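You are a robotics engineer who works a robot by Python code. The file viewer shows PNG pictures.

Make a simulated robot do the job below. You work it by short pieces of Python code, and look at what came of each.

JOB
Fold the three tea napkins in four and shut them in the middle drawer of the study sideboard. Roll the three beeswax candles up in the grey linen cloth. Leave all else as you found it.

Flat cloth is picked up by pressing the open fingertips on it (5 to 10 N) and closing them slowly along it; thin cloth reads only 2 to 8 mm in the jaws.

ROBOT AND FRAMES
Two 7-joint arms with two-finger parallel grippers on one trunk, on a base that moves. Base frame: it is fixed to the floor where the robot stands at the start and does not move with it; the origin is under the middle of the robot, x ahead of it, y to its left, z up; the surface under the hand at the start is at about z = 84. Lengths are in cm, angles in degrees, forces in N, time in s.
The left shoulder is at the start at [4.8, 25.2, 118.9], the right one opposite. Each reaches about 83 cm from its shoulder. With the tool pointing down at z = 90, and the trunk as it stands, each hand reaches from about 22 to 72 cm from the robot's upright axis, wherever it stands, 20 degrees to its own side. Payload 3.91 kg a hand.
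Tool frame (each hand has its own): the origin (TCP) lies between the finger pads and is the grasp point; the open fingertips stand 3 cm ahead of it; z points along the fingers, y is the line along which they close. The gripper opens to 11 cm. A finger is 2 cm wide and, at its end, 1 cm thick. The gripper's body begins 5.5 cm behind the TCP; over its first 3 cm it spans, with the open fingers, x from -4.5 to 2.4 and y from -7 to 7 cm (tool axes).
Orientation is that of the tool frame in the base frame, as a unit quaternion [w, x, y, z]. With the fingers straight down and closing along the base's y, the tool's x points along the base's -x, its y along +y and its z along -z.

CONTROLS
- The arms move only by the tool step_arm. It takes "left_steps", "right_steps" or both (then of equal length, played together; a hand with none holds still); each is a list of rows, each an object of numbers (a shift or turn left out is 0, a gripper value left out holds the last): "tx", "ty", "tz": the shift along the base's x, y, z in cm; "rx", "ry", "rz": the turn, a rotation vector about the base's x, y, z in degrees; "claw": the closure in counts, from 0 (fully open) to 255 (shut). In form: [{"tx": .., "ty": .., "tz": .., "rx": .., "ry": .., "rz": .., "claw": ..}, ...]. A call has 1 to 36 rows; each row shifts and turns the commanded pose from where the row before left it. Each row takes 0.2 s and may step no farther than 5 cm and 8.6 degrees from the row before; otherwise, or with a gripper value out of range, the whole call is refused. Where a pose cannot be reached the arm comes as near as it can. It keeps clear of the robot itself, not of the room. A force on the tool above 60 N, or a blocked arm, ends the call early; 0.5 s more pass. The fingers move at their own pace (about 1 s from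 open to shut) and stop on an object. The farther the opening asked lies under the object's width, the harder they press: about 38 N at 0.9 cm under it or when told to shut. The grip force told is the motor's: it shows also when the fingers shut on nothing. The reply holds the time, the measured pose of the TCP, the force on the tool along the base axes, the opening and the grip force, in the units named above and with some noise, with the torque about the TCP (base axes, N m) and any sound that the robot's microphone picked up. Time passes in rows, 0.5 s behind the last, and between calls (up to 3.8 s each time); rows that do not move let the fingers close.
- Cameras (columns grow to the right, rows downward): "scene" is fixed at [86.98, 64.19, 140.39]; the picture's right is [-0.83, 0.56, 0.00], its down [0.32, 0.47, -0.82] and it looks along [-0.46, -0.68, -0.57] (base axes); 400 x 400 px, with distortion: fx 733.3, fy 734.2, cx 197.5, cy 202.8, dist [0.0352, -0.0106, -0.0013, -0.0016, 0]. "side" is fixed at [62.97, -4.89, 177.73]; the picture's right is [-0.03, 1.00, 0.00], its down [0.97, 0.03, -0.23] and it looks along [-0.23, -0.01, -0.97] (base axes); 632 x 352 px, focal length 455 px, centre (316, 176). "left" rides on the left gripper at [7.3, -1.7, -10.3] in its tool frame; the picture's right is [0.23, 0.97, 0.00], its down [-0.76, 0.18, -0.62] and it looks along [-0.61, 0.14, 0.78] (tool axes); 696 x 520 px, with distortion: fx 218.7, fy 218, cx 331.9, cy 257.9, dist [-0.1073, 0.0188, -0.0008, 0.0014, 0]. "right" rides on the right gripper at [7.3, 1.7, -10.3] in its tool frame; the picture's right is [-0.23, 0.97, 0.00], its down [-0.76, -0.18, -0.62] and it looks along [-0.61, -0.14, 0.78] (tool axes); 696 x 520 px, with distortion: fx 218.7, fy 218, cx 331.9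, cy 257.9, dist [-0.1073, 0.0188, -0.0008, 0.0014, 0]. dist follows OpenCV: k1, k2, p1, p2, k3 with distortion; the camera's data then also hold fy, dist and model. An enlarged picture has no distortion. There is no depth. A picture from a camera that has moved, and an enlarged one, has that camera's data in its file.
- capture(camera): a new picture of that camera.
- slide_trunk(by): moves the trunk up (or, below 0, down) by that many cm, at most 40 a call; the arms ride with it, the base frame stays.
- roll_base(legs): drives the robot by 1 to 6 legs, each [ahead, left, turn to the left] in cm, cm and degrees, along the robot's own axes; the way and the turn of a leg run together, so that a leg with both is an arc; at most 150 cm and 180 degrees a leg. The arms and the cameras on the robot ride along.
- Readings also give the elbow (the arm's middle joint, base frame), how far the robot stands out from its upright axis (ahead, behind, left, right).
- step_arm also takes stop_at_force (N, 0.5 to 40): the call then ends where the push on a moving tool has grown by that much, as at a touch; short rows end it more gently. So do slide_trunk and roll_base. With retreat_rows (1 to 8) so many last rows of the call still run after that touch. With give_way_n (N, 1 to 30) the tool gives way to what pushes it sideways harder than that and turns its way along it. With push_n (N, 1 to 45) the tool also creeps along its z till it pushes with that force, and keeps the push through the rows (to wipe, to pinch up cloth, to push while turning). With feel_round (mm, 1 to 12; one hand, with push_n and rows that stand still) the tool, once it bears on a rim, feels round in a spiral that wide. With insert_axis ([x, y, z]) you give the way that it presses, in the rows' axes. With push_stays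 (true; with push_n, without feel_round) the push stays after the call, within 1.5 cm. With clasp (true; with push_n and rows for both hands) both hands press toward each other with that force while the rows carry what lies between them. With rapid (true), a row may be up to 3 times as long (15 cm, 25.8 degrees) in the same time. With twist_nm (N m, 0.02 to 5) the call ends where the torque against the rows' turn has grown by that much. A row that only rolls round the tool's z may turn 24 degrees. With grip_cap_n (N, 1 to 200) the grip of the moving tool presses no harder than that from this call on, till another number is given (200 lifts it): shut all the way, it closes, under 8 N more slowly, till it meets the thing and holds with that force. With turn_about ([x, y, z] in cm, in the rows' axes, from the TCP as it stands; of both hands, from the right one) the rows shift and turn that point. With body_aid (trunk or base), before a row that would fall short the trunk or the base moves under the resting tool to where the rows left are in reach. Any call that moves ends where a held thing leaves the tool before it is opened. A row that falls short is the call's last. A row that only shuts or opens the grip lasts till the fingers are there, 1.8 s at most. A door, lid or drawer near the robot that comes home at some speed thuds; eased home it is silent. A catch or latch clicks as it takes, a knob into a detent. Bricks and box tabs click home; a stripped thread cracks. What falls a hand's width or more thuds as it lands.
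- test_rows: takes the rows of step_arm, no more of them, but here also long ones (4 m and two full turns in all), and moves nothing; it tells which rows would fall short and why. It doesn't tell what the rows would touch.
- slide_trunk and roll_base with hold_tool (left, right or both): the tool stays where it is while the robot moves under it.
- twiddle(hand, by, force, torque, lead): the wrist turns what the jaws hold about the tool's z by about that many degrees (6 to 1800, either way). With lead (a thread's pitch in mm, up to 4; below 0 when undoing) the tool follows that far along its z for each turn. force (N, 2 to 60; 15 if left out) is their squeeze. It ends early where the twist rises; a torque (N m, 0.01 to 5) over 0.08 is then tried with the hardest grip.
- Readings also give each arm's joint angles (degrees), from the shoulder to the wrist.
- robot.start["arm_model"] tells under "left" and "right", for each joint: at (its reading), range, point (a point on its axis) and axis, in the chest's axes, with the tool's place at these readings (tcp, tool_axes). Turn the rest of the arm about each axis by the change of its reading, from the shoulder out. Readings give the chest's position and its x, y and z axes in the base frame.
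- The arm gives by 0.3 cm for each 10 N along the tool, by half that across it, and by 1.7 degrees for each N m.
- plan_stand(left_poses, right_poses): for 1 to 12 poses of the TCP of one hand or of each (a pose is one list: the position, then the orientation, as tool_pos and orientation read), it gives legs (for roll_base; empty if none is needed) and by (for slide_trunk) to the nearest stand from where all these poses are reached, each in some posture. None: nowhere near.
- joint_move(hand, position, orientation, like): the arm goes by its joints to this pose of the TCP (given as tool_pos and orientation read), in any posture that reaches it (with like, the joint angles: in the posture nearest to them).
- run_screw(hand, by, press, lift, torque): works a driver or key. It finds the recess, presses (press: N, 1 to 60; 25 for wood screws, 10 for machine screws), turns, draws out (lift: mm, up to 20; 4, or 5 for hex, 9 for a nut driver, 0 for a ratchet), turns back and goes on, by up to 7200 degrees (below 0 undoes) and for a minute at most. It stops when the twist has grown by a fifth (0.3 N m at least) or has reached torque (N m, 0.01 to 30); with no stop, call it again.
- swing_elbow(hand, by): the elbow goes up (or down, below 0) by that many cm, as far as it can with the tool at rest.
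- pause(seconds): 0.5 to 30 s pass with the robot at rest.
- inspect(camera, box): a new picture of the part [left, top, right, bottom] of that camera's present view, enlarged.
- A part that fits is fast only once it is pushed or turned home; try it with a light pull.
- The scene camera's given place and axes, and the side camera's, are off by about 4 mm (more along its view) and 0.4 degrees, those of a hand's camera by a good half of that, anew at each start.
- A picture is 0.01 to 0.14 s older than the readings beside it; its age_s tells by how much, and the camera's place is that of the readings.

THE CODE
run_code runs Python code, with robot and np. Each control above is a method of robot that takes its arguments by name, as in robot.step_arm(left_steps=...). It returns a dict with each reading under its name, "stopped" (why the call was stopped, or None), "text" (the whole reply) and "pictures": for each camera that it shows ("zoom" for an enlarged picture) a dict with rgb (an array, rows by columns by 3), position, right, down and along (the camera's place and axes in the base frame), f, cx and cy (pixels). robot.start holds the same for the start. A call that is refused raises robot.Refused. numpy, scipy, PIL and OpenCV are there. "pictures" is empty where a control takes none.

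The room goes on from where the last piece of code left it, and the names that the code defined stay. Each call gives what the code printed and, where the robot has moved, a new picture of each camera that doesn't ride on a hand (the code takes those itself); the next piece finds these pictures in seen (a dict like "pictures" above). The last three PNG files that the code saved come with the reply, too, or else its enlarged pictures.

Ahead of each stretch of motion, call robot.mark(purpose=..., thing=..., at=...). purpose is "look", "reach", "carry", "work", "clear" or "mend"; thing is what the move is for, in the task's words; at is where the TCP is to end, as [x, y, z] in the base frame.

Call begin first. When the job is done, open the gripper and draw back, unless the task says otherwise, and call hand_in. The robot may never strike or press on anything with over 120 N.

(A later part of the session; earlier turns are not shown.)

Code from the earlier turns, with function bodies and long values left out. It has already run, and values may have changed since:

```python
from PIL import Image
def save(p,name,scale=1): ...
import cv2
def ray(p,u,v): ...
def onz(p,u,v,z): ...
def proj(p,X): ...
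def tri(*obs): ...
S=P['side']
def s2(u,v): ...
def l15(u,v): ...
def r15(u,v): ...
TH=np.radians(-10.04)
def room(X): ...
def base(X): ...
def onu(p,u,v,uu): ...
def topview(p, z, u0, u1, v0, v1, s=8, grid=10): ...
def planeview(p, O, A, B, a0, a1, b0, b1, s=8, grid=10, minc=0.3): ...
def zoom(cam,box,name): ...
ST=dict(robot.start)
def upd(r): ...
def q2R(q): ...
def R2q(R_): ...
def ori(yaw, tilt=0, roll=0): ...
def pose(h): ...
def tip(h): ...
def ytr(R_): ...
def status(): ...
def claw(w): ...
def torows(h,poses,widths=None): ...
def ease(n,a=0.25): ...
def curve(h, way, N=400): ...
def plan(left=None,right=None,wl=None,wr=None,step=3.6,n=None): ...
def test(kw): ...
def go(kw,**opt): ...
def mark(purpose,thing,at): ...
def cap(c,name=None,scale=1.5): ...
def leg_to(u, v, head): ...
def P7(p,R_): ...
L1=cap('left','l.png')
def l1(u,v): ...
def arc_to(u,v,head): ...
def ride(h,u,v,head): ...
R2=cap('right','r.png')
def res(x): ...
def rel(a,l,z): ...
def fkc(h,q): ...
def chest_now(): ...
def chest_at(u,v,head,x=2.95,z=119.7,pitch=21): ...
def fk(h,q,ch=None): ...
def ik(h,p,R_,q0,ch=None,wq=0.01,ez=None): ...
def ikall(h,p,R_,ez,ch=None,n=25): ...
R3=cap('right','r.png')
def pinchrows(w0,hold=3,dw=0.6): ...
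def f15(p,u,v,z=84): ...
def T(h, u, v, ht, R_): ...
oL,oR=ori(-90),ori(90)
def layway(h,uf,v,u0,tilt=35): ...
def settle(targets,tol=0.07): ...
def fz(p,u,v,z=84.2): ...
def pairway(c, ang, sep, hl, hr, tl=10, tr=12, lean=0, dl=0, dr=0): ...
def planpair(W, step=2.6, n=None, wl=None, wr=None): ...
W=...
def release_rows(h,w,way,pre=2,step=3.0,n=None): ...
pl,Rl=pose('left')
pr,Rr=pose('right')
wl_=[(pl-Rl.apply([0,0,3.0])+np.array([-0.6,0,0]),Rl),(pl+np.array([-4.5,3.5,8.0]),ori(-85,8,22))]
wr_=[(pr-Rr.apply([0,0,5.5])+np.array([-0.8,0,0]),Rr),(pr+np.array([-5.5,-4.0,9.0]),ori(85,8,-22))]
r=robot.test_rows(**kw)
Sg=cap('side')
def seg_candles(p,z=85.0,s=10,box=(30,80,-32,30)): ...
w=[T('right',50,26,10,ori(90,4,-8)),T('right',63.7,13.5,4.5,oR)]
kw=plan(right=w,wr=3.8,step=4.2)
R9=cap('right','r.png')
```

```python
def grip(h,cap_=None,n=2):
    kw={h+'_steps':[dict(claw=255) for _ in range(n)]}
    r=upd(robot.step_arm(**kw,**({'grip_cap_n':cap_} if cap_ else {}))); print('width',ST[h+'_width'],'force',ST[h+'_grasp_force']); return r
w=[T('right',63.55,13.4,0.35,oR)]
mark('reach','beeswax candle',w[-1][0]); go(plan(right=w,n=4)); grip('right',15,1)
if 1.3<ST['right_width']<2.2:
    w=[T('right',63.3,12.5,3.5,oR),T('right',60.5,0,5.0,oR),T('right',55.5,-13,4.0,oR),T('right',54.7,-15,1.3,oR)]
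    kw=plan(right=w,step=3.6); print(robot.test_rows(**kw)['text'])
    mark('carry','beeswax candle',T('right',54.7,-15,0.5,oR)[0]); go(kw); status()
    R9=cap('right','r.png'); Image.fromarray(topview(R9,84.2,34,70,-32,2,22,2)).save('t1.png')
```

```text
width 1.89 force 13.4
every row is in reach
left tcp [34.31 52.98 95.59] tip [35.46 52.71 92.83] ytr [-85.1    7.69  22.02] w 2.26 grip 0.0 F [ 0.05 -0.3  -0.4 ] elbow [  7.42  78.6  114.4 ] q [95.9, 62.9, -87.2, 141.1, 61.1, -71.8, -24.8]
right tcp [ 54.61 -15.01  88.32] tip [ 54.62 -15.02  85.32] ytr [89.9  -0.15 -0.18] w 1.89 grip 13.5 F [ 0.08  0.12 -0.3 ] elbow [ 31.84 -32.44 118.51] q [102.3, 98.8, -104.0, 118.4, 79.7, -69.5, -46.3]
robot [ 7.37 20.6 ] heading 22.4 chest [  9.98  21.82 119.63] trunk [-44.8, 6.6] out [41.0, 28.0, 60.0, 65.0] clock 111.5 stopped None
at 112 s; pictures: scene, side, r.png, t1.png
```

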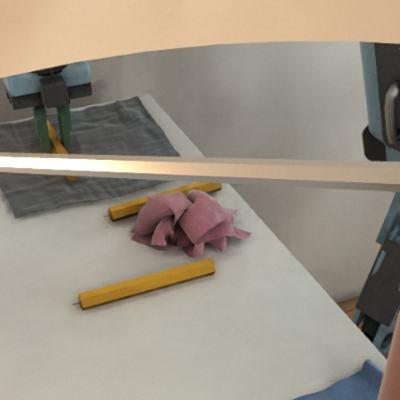

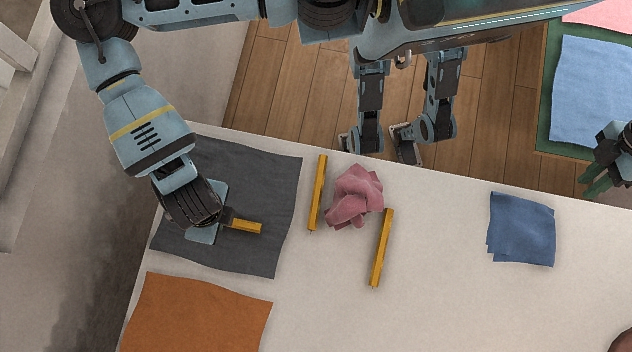

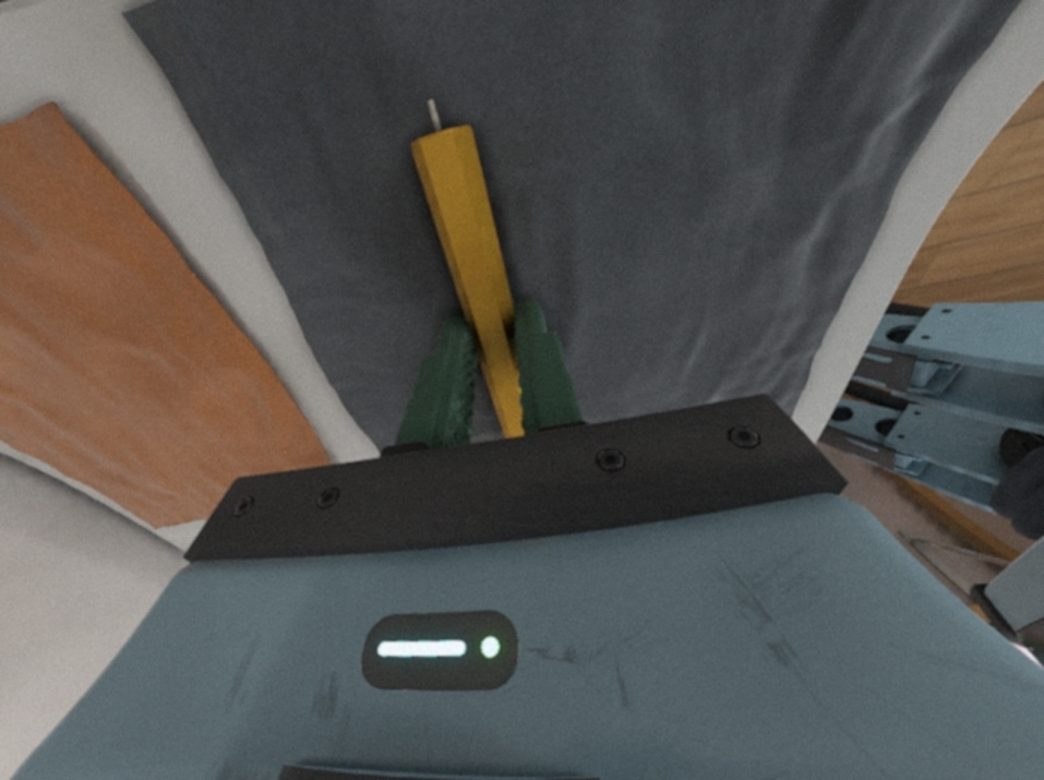

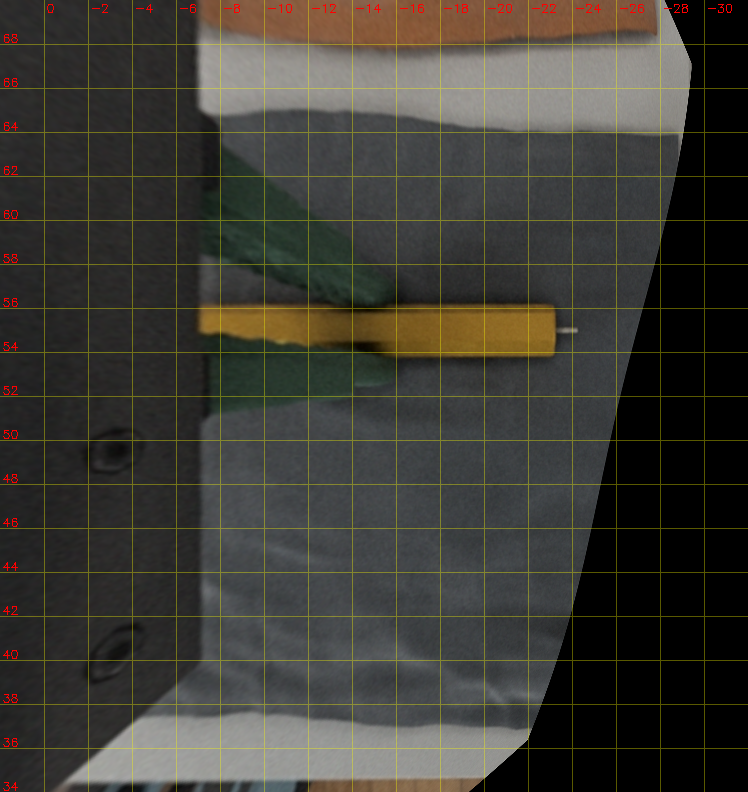

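```python
w=[T('right',54.7,-15,0.5,oR)]
go(plan(right=w,n=2),stop_at_force=3); print(tip('right'),room(ST['right_wrist_force']))
oB=ori(178)
w=[T('right',54.7,-14.8,3.0,oR),T('right',56.0,-4,8.5,ori(115)),T('right',55.5,12,8.5,ori(160)),T('right',53.1,17.65,3.5,oB)]
rows=release_rows('right',3.6,w,1,step=4.2); print(robot.test_rows(right_steps=rows)['text'])
mark('reach','beeswax candle',T('right',53.1,17.65,0.35,oB)[0]); go(dict(right_steps=rows)); status()
R9=cap('right','r.png'); print(seg_candles(R9,z=84.95)); Sg=cap('side'); print(seg_candles(Sg))
```

```text
[ 54.77 -14.96  84.59] [ 0.02 -0.1   0.  ]
every row is in reach
left tcp [34.31 52.98 95.56] tip [35.46 52.7  92.8 ] ytr [-85.03   7.78  21.93] w 2.26 grip 0.0 F [ 0.05 -0.3   0.  ] elbow [  7.32  78.46 114.5 ] q [95.4, 62.8, -87.5, 140.9, 60.7, -71.5, -24.9]
right tcp [53.08 17.68 90.47] tip [53.07 17.7  87.47] ytr [178.56   0.14  -0.22] w 3.59 grip 0.0 F [0.  0.  0.1] elbow [ 52.38 -12.44 116.4 ] q [105.7, 47.7, -101.7, 118.2, 79.7, -77.8, -84.3]
robot [ 7.37 20.6 ] heading 22.4 chest [  9.91  21.8  119.84] trunk [-44.8, 6.6] out [50.0, 28.0, 60.0, 55.0] clock 116.3 stopped None
[(array([53.2 , 18.16]), np.float64(178.3), np.float64(17.1), np.float64(1.87)), (array([48.35,  2.87]), np.float64(3.4), np.float64(10.1), np.float64(2.17))]
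[(array([ 54.99, -17.7 ]), np.float64(89.3), np.float64(10.5), np.float64(1.51)), (array([39.75,  2.44]), np.float64(1.6), np.float64(5.8), np.float64(1.73))]
at 116 s; pictures: scene, side, r.png
```

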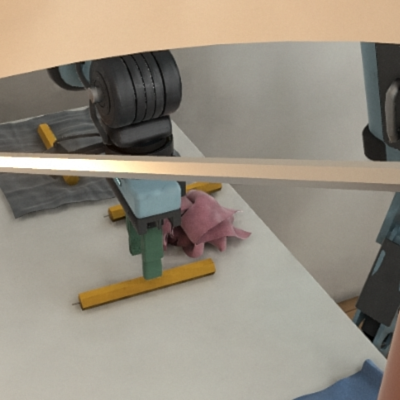

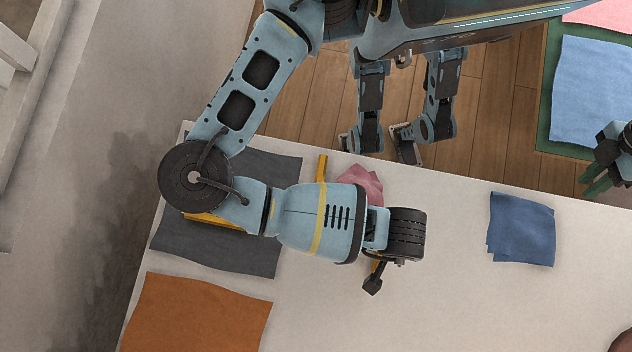

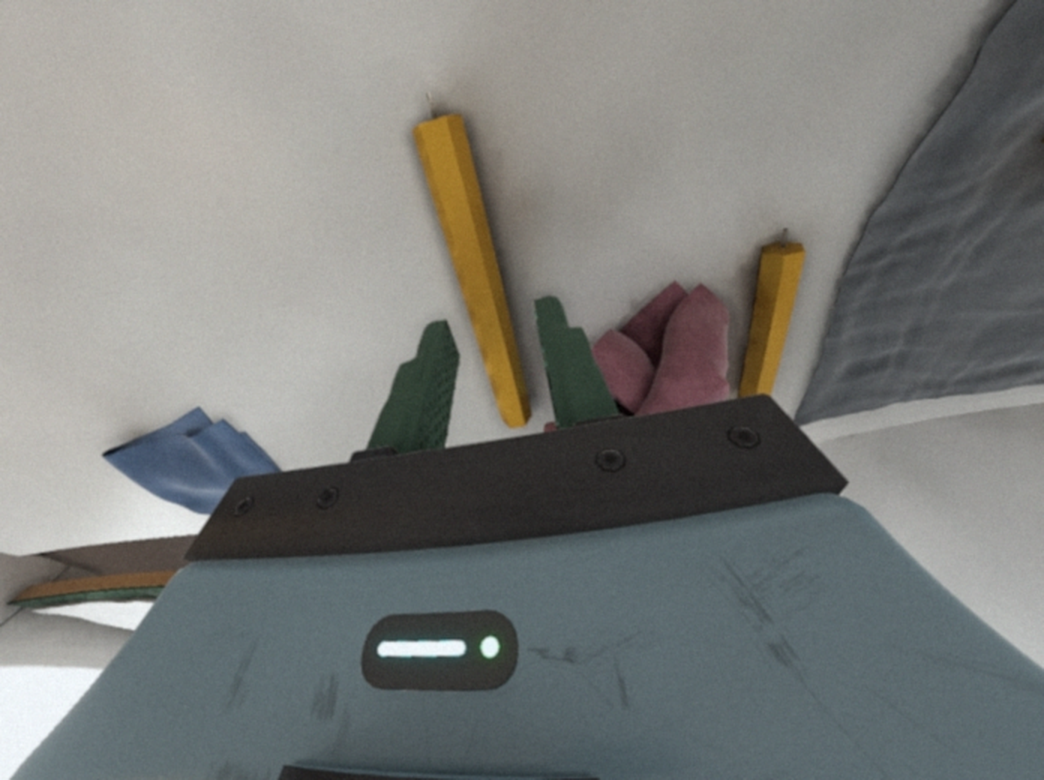

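```python
w=[T('right',53.2,17.9,0.35,ori(178.2))]
go(plan(right=w,n=3)); grip('right',15,1)
if 1.3<ST['right_width']<2.2:
    w=[T('right',53.8,18.2,4.0,ori(176)),T('right',56.5,13,8.0,ori(152)),T('right',56,-2,8.0,ori(112)),T('right',52.3,-13.5,5.0,ori(92)),T('right',51.7,-15,2.3,oR)]
    kw=plan(right=w,step=3.8); print(robot.test_rows(**kw)['text'])
    mark('carry','beeswax candle',T('right',51.7,-15,0.5,oR)[0]); go(kw); status()
    Zb=zoom('right',[220,40,440,320],'z1.png')
    R9=cap('right'); Image.fromarray(topview(R9,85.1,44,64,-28,-4,26,1)).save('t1.png')
```

```text
width 1.89 force 12.0
every row is in reach
left tcp [34.32 52.97 95.59] tip [35.47 52.7  92.83] ytr [-85.1    7.69  22.02] w 2.26 grip 0.1 F [-0.06 -0.21 -0.3 ] elbow [  7.41  78.49 114.52] q [95.7, 62.8, -87.3, 141.0, 60.9, -71.6, -24.8]
right tcp [ 51.72 -15.05  89.3 ] tip [ 51.71 -15.03  86.3 ] ytr [90.06  0.4   0.12] w 1.89 grip 11.8 F [ 0.1   0.02 -0.2 ] elbow [ 29.15 -33.25 118.79] q [104.6, 103.5, -105.7, 123.9, 79.1, -71.0, -45.8]
robot [ 7.37 20.6 ] heading 22.4 chest [  9.95  21.81 119.75] trunk [-44.8, 6.6] out [41.0, 28.0, 60.0, 65.0] clock 122.7 stopped None
at 123 s; pictures: scene, side, z1.png, t1.png
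```

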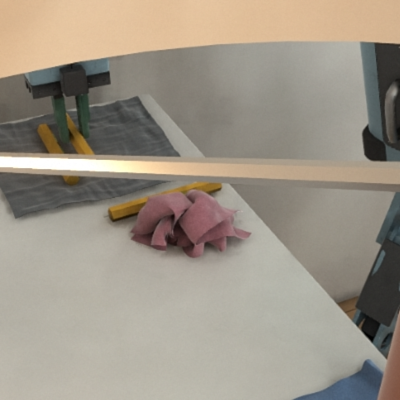

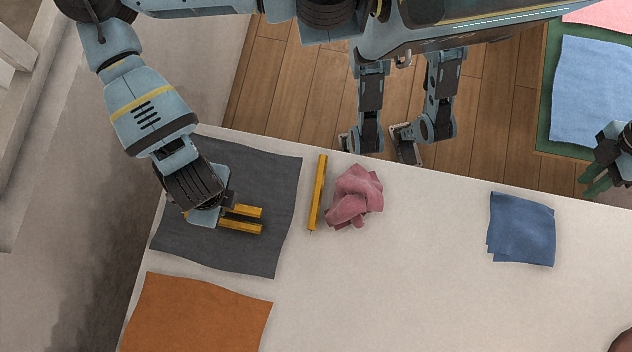

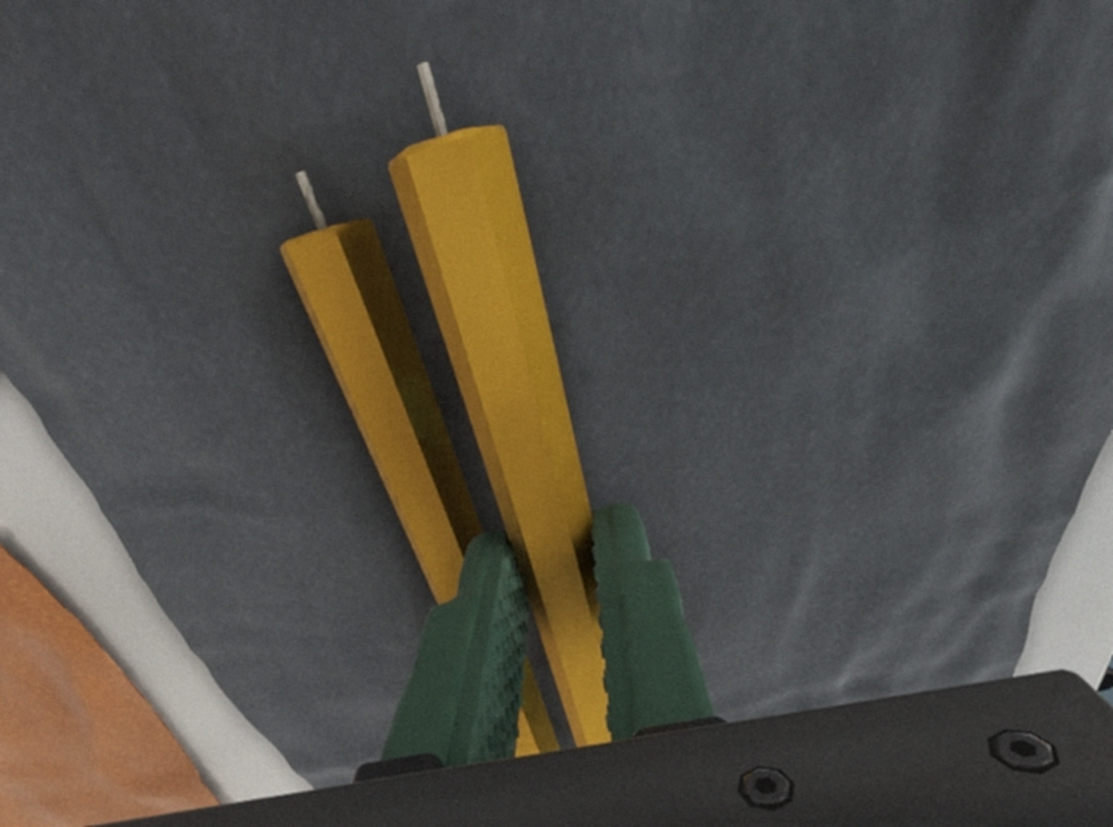

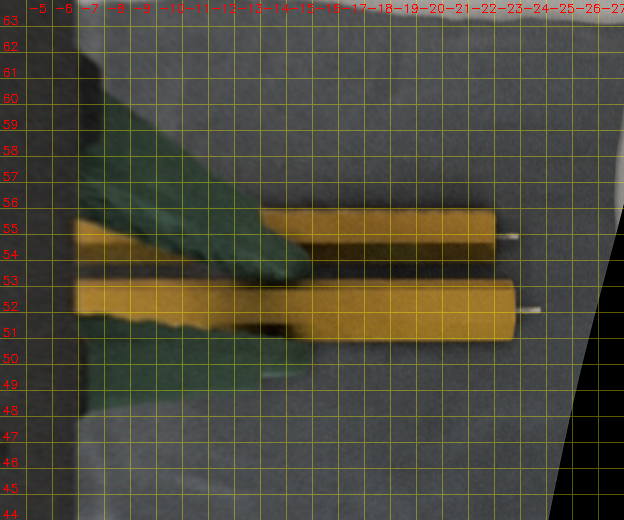

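```python
w=[T('right',51.9,-14.9,0.5,oR)]
go(plan(right=w,n=3),stop_at_force=3); print(tip('right'),room(ST['right_wrist_force']))
oA=ori(182.5)
p,R_=pose('right')
pre=torows('right',[(p+np.array([-0.25,0,0.05]),R_)],[2.6])
w=[T('right',51.6,-14.9,3.0,oR),T('right',49.5,-9,7.0,ori(120)),T('right',46,-1,7.5,ori(165)),T('right',44.85,2.4,5.5,oA)]
rows=plan(right=w,step=4.2)['right_steps']
for k in('tx','ty','tz'): rows[0][k]-=pre[0][k]
for i,r_ in enumerate(rows):
    if i>=4: r_['claw']=claw(3.3)
rows=pre+[dict(claw=claw(2.6))]+rows; print(robot.test_rows(right_steps=rows)['text'])
mark('reach','beeswax candle',T('right',44.85,2.6,0.35,oA)[0]); go(dict(right_steps=rows)); status()
R9=cap('right','r.png'); print(seg_candles(R9,z=84.95)); Sg=cap('side'); print(seg_candles(Sg))
```

```text
[ 51.9  -14.81  84.57] [ 0.02 -0.1  -0.3 ]
right hand would fall short: row 16 (row 16: joint 4 at its end (1 is at the shoulder); short by 1.5 cm and 7.0 degrees; the last pose is in reach with the trunk moved by 5.0 cm; with body_aid the robot looks for a place from which the rows are in reach)
left tcp [34.35 53.   95.58] tip [35.5  52.72 92.82] ytr [-85.1    7.69  22.02] w 2.26 grip 0.1 F [ 0.35 -0.24 -0.1 ] elbow [  7.44  78.51 114.42] q [95.9, 62.8, -87.2, 141.1, 61.1, -71.8, -24.8]
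right tcp [46.2  -0.93 94.57] tip [46.18 -0.92 91.57] ytr [165.33   0.47  -0.01] w 3.29 grip 0.1 F [ 0.02 -0.1   0.  ] elbow [ 37.24 -30.16 118.2 ] q [102.7, 88.8, -94.7, 143.9, 79.8, -82.4, -87.3]
robot [ 7.37 20.6 ] heading 22.4 chest [ 10.02  21.84 119.64] trunk [-44.8, 6.6] out [41.0, 28.0, 60.0, 65.0] clock 127.5 stopped None
[(array([55.66, -8.85]), np.float64(79.4), np.float64(5.0), np.float64(1.72)), (array([ 52.44, -12.35]), np.float64(88.6), np.float64(10.8), np.float64(1.99)), (array([44.82,  3.18]), np.float64(3.3), np.float64(16.8), np.float64(1.8))]
[(array([ 55.23, -15.05]), np.float64(89.8), np.float64(16.0), np.float64(1.82)), (array([49.65,  2.93]), np.float64(179.7), np.float64(6.4), np.float64(1.74)), (array([ 51.89, -16.95]), np.float64(89.0), np.float64(12.8), np.float64(1.87)), (array([38.62,  2.41]), np.float64(4.4), np.float64(3.6), np.float64(1.7))]
at 128 s; pictures: scene, side, r.png
```

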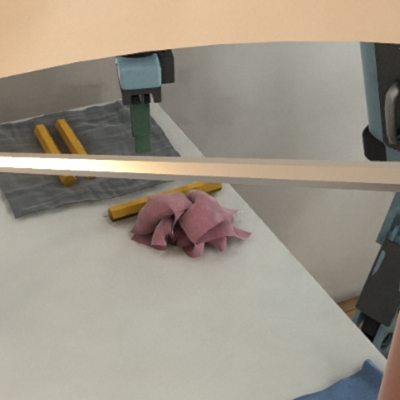

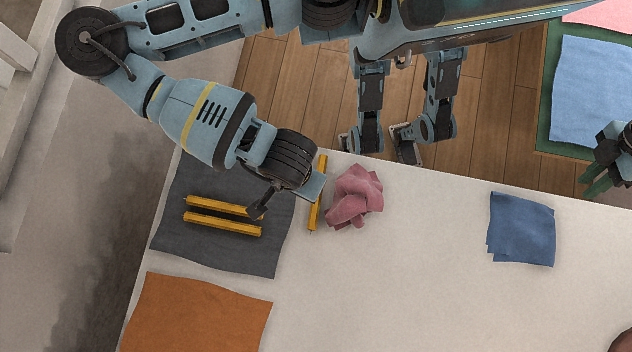

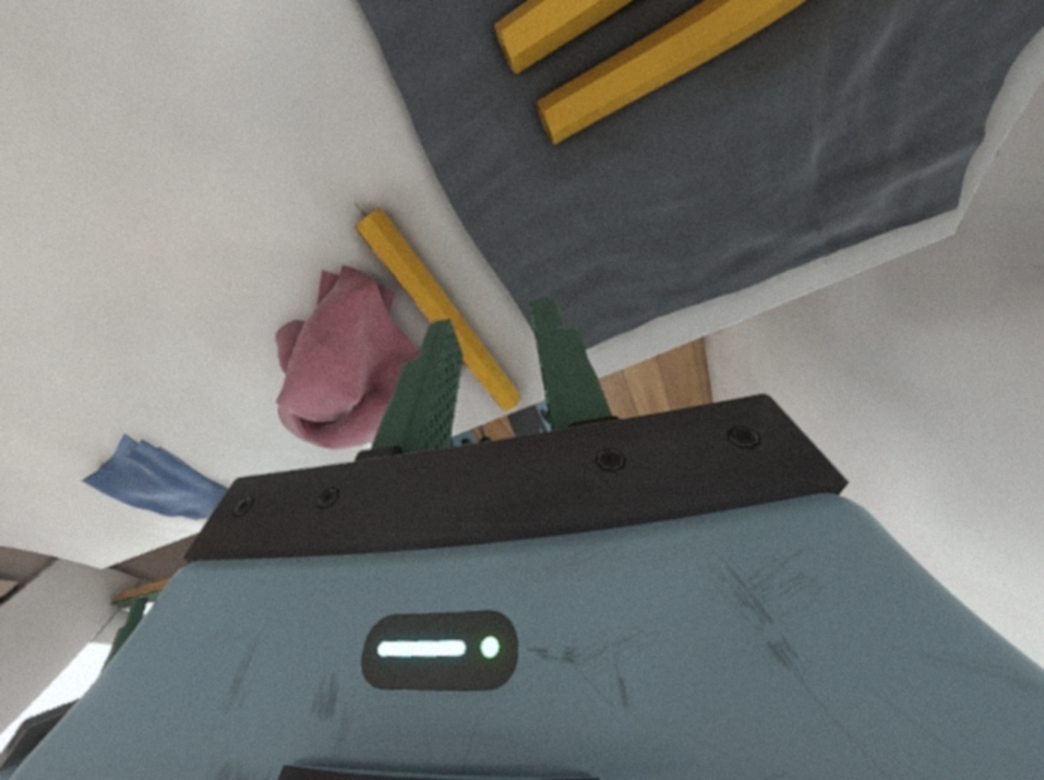

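```python
def tgo(kw,**opt):
    n=len(list(kw.values())[0])
    if n<=36:
        t=robot.test_rows(**kw)['text']
        if not t.startswith('every'): print('NOT RUN:',t); raise RuntimeError('short')
    return go(kw,**opt)
oA=ori(183,12)
w=[T('right',45.3,1.9,5.0,ori(178,10)),T('right',44.85,2.85,2.6,oA),T('right',44.85,2.9,0.5,oA)]
tgo(plan(right=w,step=2.4)); grip('right',15,1)
if 1.3<ST['right_width']<2.2:
    w=[T('right',45.3,2.4,3.6,oA),T('right',48.5,-2.5,6.5,ori(160,12)),T('right',52.5,-11.5,6.0,ori(110,12)),T('right',53.45,-14.9,4.2,ori(90,12)),T('right',53.45,-14.9,2.9,ori(90,12))]
    mark('carry','beeswax candle',T('right',53.45,-15,1.9,ori(90,12))[0]); tgo(plan(right=w,step=3.8)); status()
    Zb=zoom('right',[220,40,440,320],'z1.png')
    R9=cap('right'); Image.fromarray(topview(R9,85.1,44,64,-28,-4,26,1)).save('t1.png')
```

```text
width 1.89 force 14.5
left tcp [34.32 52.97 95.58] tip [35.47 52.7  92.82] ytr [-85.03   7.78  21.93] w 2.26 grip 0.1 F [ 0.15 -0.28 -0.3 ] elbow [  7.44  78.5  114.5 ] q [95.6, 62.8, -87.4, 141.0, 60.8, -71.6, -24.9]
right tcp [ 53.45 -15.56  89.9 ] tip [ 53.47 -14.94  86.97] ytr [90.04 12.01 -0.34] w 1.89 grip 14.6 F [ 0.18  0.13 -0.4 ] elbow [ 27.87 -33.54 118.9 ] q [105.3, 105.7, -105.2, 116.9, 92.4, -64.3, -59.4]
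robot [ 7.37 20.6 ] heading 22.4 chest [  9.93  21.81 119.8 ] trunk [-44.8, 6.6] out [41.0, 28.0, 60.0, 64.0] clock 135.3 stopped None
at 135 s; pictures: scene, side, z1.png, t1.png
```

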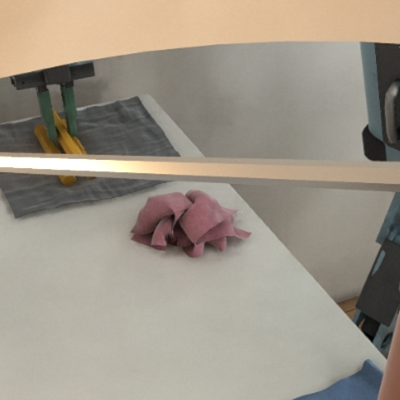

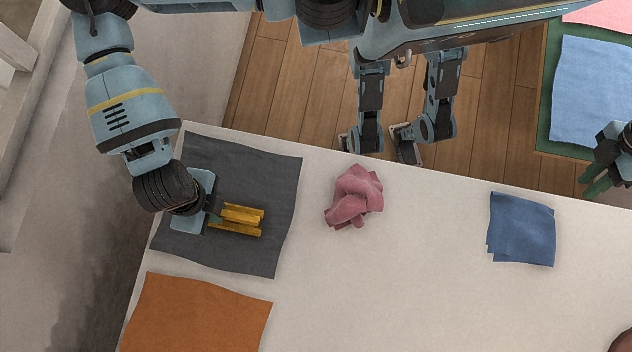

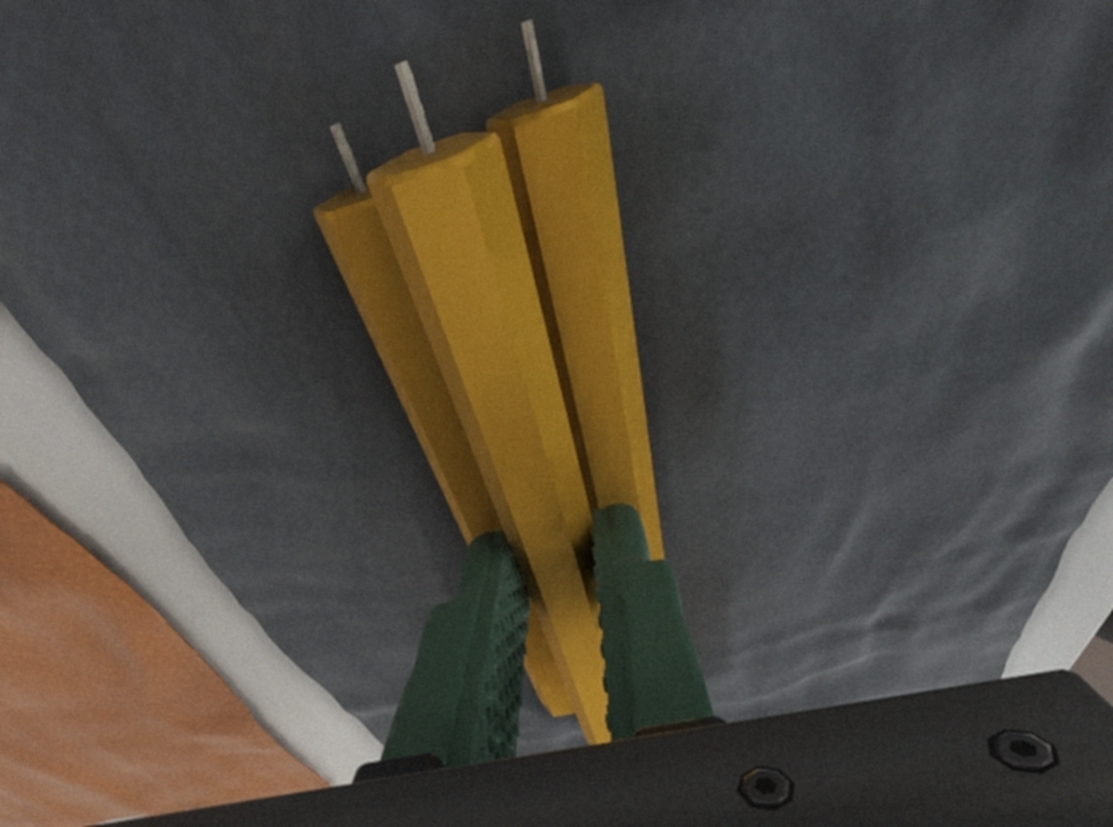

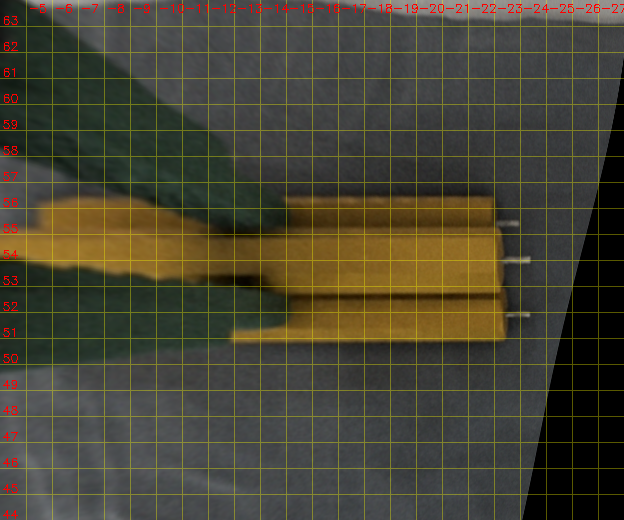

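```python
status()
o12=ori(90,12)
mark('carry','beeswax candle',T('right',53.6,-14.9,2.05,o12)[0])
go(plan(right=[T('right',53.6,-14.9,2.05,o12)],n=2),stop_at_force=2.5); print(tip('right'),room(ST['right_wrist_force']))
w=[T('right',53.6,-15.2,5.0,o12),T('right',55,-8,10,ori(90,6))]
rows=release_rows('right',3.0,w,1,step=3.6)
mark('clear','beeswax candle',w[-1][0]); tgo(dict(right_steps=rows),grip_cap_n=200); status()
R9=cap('right','r.png'); Za=zoom('side',[290,140,420,245],'z1.png'); Zb=zoom('scene',[110,160,270,280],'z2.png')
```

```text
left tcp [34.32 52.97 95.58] tip [35.47 52.7  92.82] ytr [-85.03   7.78  21.93] w 2.26 grip 0.1 F [ 0.15 -0.28 -0.3 ] elbow [  7.44  78.5  114.5 ] q [95.6, 62.8, -87.4, 141.0, 60.8, -71.6, -24.9]
right tcp [ 53.45 -15.56  89.9 ] tip [ 53.47 -14.94  86.97] ytr [90.04 12.01 -0.34] w 1.89 grip 14.6 F [ 0.18  0.13 -0.4 ] elbow [ 27.87 -33.54 118.9 ] q [105.3, 105.7, -105.2, 116.9, 92.4, -64.3, -59.4]
robot [ 7.37 20.6 ] heading 22.4 chest [  9.93  21.81 119.8 ] trunk [-44.8, 6.6] out [41.0, 28.0, 60.0, 64.0] clock 135.3 stopped None
[ 53.66 -14.92  86.08] [ 0.08  0.12 -0.2 ]
left tcp [34.32 52.96 95.59] tip [35.47 52.69 92.83] ytr [-85.1    7.69  22.02] w 2.26 grip 0.0 F [ 0.19 -0.47 -0.4 ] elbow [  7.44  78.5  114.5 ] q [95.6, 62.8, -87.4, 141.0, 60.8, -71.6, -24.8]
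right tcp [55.02 -8.36 97.08] tip [55.02 -8.05 94.1 ] ytr [90.05  5.86  0.02] w 3.0 grip 0.0 F [-0.16 -0.23  0.2 ] elbow [ 33.29 -31.99 119.01] q [106.1, 96.3, -91.5, 124.4, 90.6, -80.2, -39.9]
robot [ 7.37 20.6 ] heading 22.3 chest [  9.92  21.79 119.8 ] trunk [-44.8, 6.6] out [41.0, 28.0, 60.0, 65.0] clock 138.0 stopped None
at 138 s; pictures: scene, side, r.png, z1.png, z2.png
```

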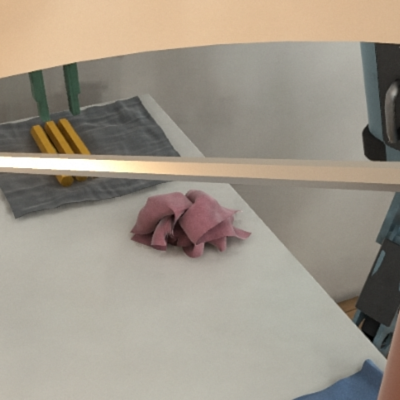

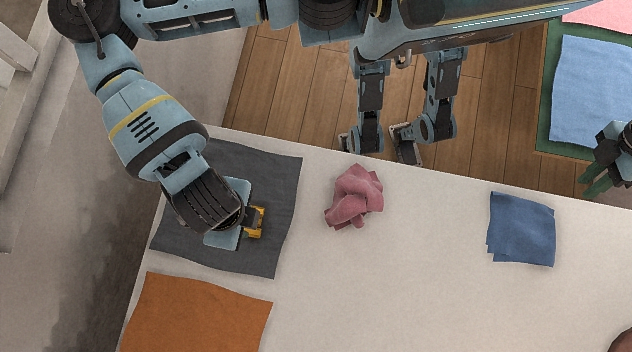

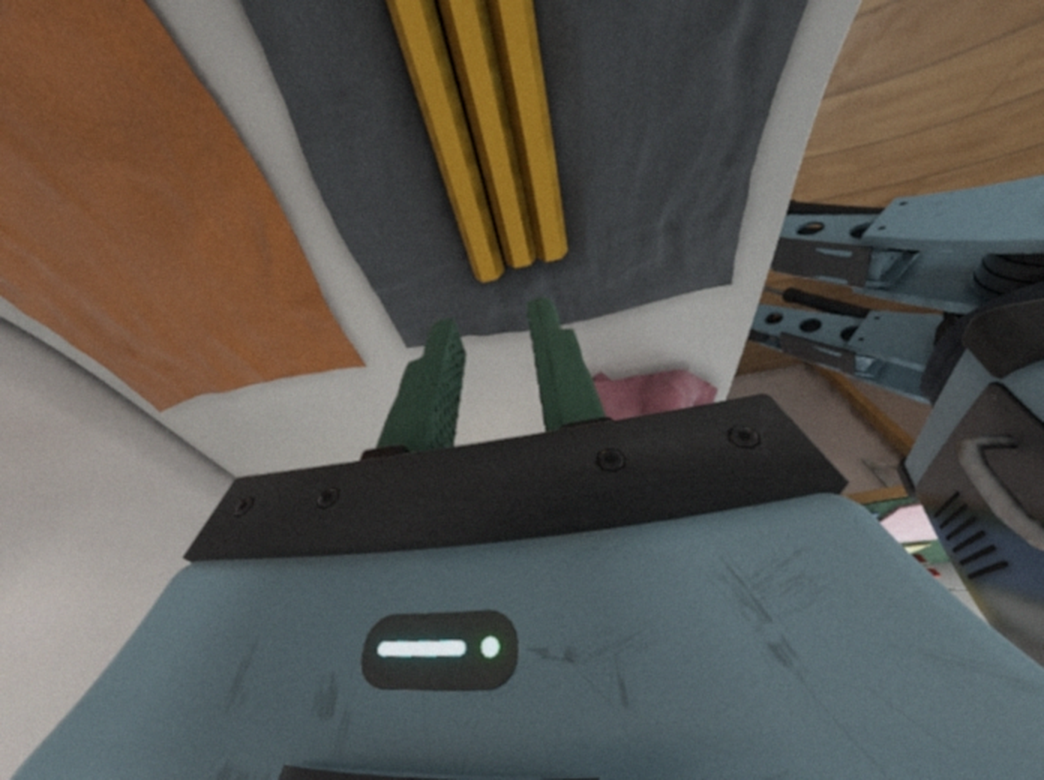

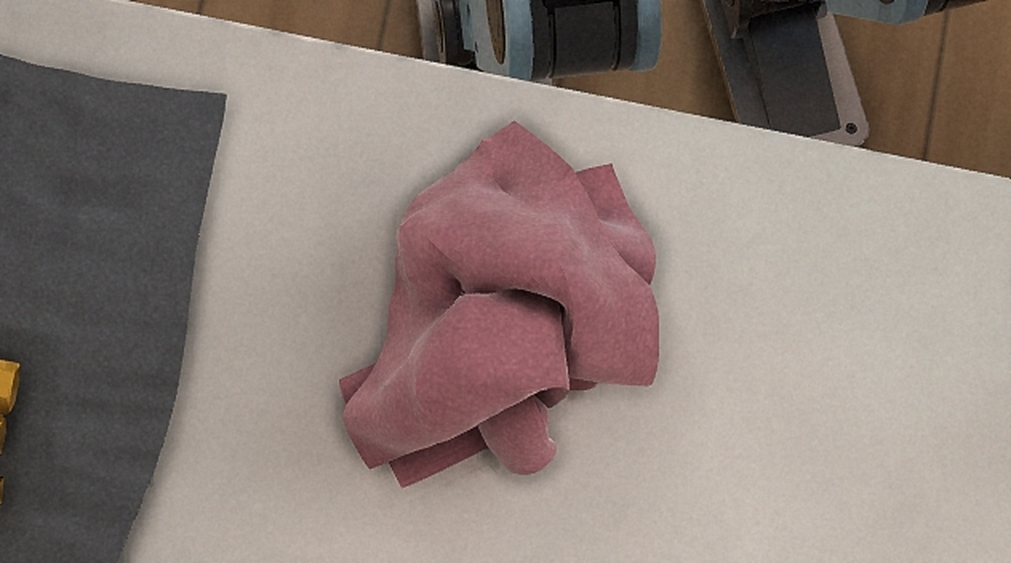

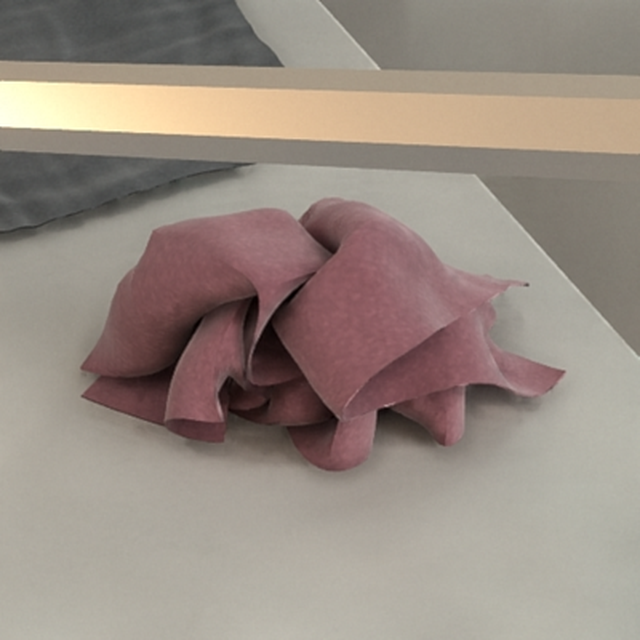

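```python
def zz(p,u,v): return (p,u/1.6-0.19,v/1.6-0.19)
PP={}
for n,a,b in [('P1',(515,122),(528,284)),('P2',(611,165),(565,371)),('P3',(652,385),(341,420)),('P4',(370,468),(82,370)),('P5',(403,487),(82,395)),('E',(568,388),(258,297)),('top',(500,250),(360,215))]:
    X,e=tri(zz(Za,*a),zz(Zb,*b)); PP[n]=room(X); print(n,room(X),e)
print(np.linalg.norm(PP['P1']-PP['P3']),np.linalg.norm(PP['P2']-PP['P3']))
Zc=zoom('scene',[205,195,260,250],'z1.png'); Zd_=zoom('side',[335,155,395,200],'z2.png')
im=Image.fromarray(np.asarray(R3['rgb']).astype(np.uint8)).crop((310,0,510,150)).resize((1000,750),Image.LANCZOS); im.save('z3.png')
```

```text
P1 [36.96  9.62 84.26] [0.06, 0.06]
P2 [37.75 13.7  83.76] [0.03, 0.03]
P3 [46.69 16.44 86.69] [0.1, 0.1]
P4 [51.46  6.68 83.23] [0.07, 0.07]
P5 [51.94  8.07 83.36] [0.08, 0.08]
E [47.9  13.15 89.35] [0.1, 0.1]
top [43.15  9.81 88.85] [0.02, 0.02]
12.12608922541781 9.798026086896266
at 138 s; pictures: z1.png, z2.png, z3.png
```

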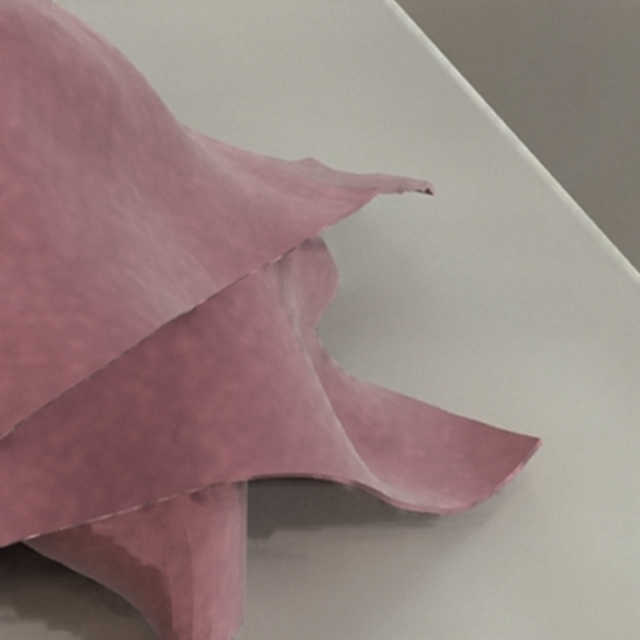

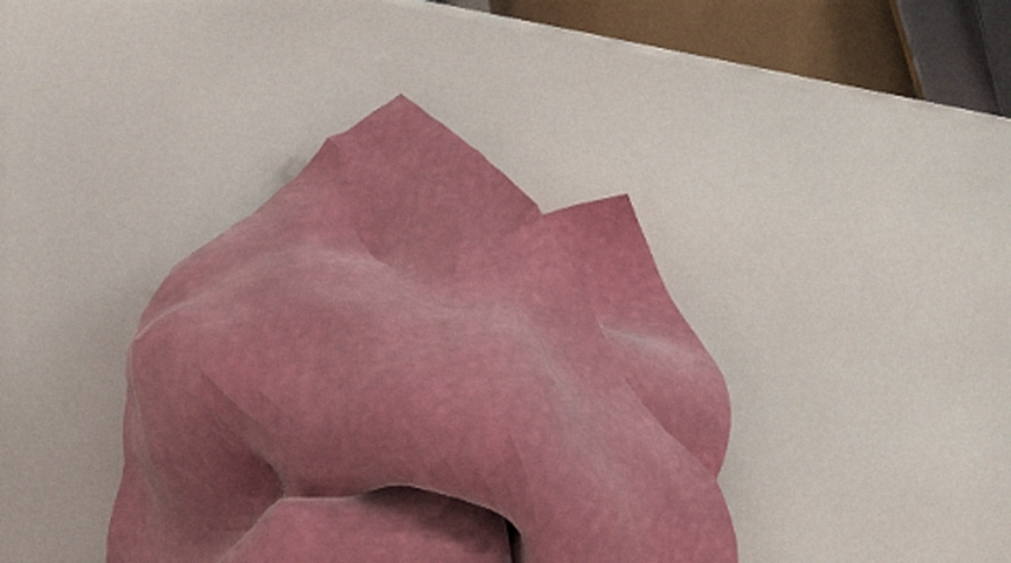

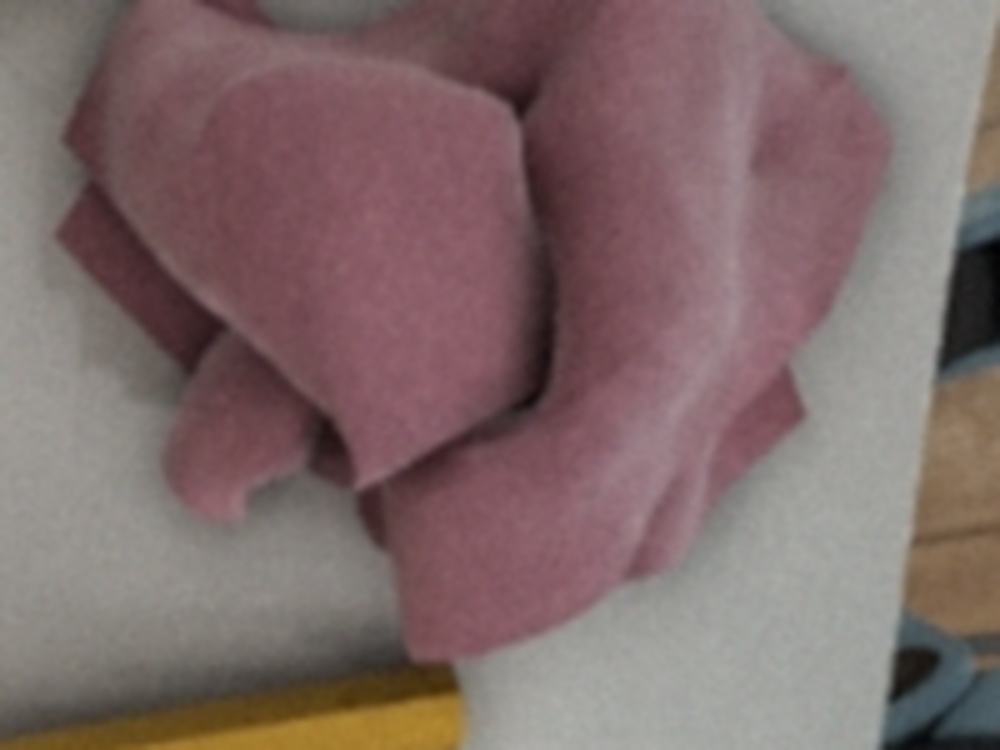

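```python
status()
if abs(ST['robot x, y, heading'][2]-np.degrees(TH))>5:
    lg=arc_to(5,16,0); print(lg)
    mark('reach','pink tea napkin',pose('right')[0])
    r=upd(robot.roll_base(legs=[lg],hold_tool='right')); status()
w=[T('right',46,0,10.5,ori(50,3)),T('right',38.8,8.2,8,ori(10)),T('right',38.4,9.5,4.0,ori(0))]
kw=plan(right=w,wr=3.6,step=4.2); print(robot.test_rows(**kw)['text'])
```

```text
left tcp [34.32 52.96 95.59] tip [35.47 52.69 92.83] ytr [-85.1    7.69  22.02] w 2.26 grip 0.0 F [ 0.19 -0.47 -0.4 ] elbow [  7.44  78.5  114.5 ] q [95.6, 62.8, -87.4, 141.0, 60.8, -71.6, -24.8]
right tcp [55.02 -8.36 97.08] tip [55.02 -8.05 94.1 ] ytr [90.05  5.86  0.02] w 3.0 grip 0.0 F [-0.16 -0.23  0.2 ] elbow [ 33.29 -31.99 119.01] q [106.1, 96.3, -91.5, 124.4, 90.6, -80.2, -39.9]
robot [ 7.37 20.6 ] heading 22.3 chest [  9.92  21.79 119.8 ] trunk [-44.8, 6.6] out [41.0, 28.0, 60.0, 65.0] clock 138.0 stopped None
[-3.2382466639339413, -4.0798230855379805, -22.34]
left tcp [42.2  35.78 95.56] tip [43.16 35.1  92.8 ] ytr [-107.32    7.67   22.03] w 2.26 grip 0.1 F [-0.03 -0.41 -0.2 ] elbow [ 26.88  69.64 114.39] q [95.8, 62.8, -87.3, 141.1, 61.0, -71.7, -24.8]
right tcp [55.14 -8.13 97.03] tip [55.14 -7.83 94.05] ytr [90.05  5.86  0.02] w 3.0 grip 0.1 F [ 0.13 -0.18  0.3 ] elbow [ 33.83 -32.29 118.21] q [109.4, 49.3, -93.1, 100.9, 91.8, -81.5, -38.6]
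robot [ 5.09 15.91] heading 0.2 chest [  7.89  16.07 119.69] trunk [-44.8, 6.7] out [56.0, 28.0, 60.0, 55.0] clock 141.9 stopped None
every row is in reach
at 142 s; pictures: scene, side
```

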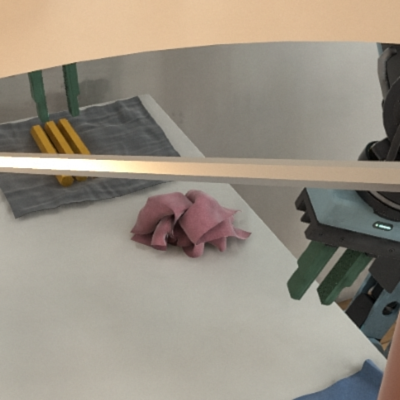

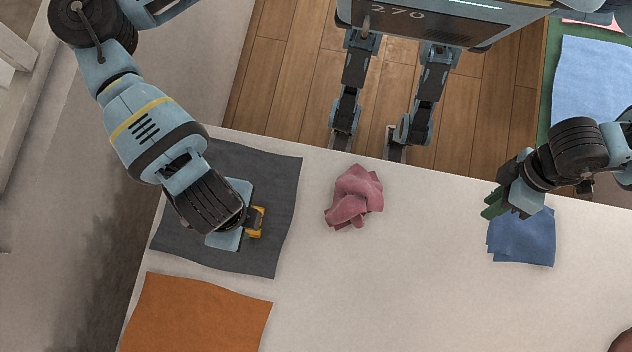

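```python
mark('reach','pink tea napkin',T('right',38.4,9.5,0.3,ori(0))[0]); go(kw); status()
Za=zoom('right',[200,130,470,330],'z1.png')
R9=cap('right'); Image.fromarray(np.hstack([topview(R9,z,33,49,2,20,30,1) for z in (84.4,85.2)])).save('t1.png')
```

```text
left tcp [42.2  35.79 95.57] tip [43.16 35.1  92.81] ytr [-107.32    7.67   22.03] w 2.26 grip 0.1 F [-0.07 -0.72 -0.5 ] elbow [ 26.88  69.64 114.39] q [95.8, 62.8, -87.3, 141.1, 61.0, -71.7, -24.8]
right tcp [38.37  9.46 91.02] tip [38.35  9.45 88.02] ytr [ 0.17 -0.32 -0.26] w 3.59 grip 0.0 F [ 0.23 -0.16  0.3 ] elbow [ 40.59 -21.06 113.7 ] q [101.9, 26.2, -98.3, 124.2, 76.7, -84.6, 99.3]
robot [ 5.09 15.91] heading 0.2 chest [  7.89  16.08 119.7 ] trunk [-44.8, 6.7] out [42.0, 28.0, 60.0, 44.0] clock 145.5 stopped None
at 146 s; pictures: scene, side, z1.png, t1.png
```

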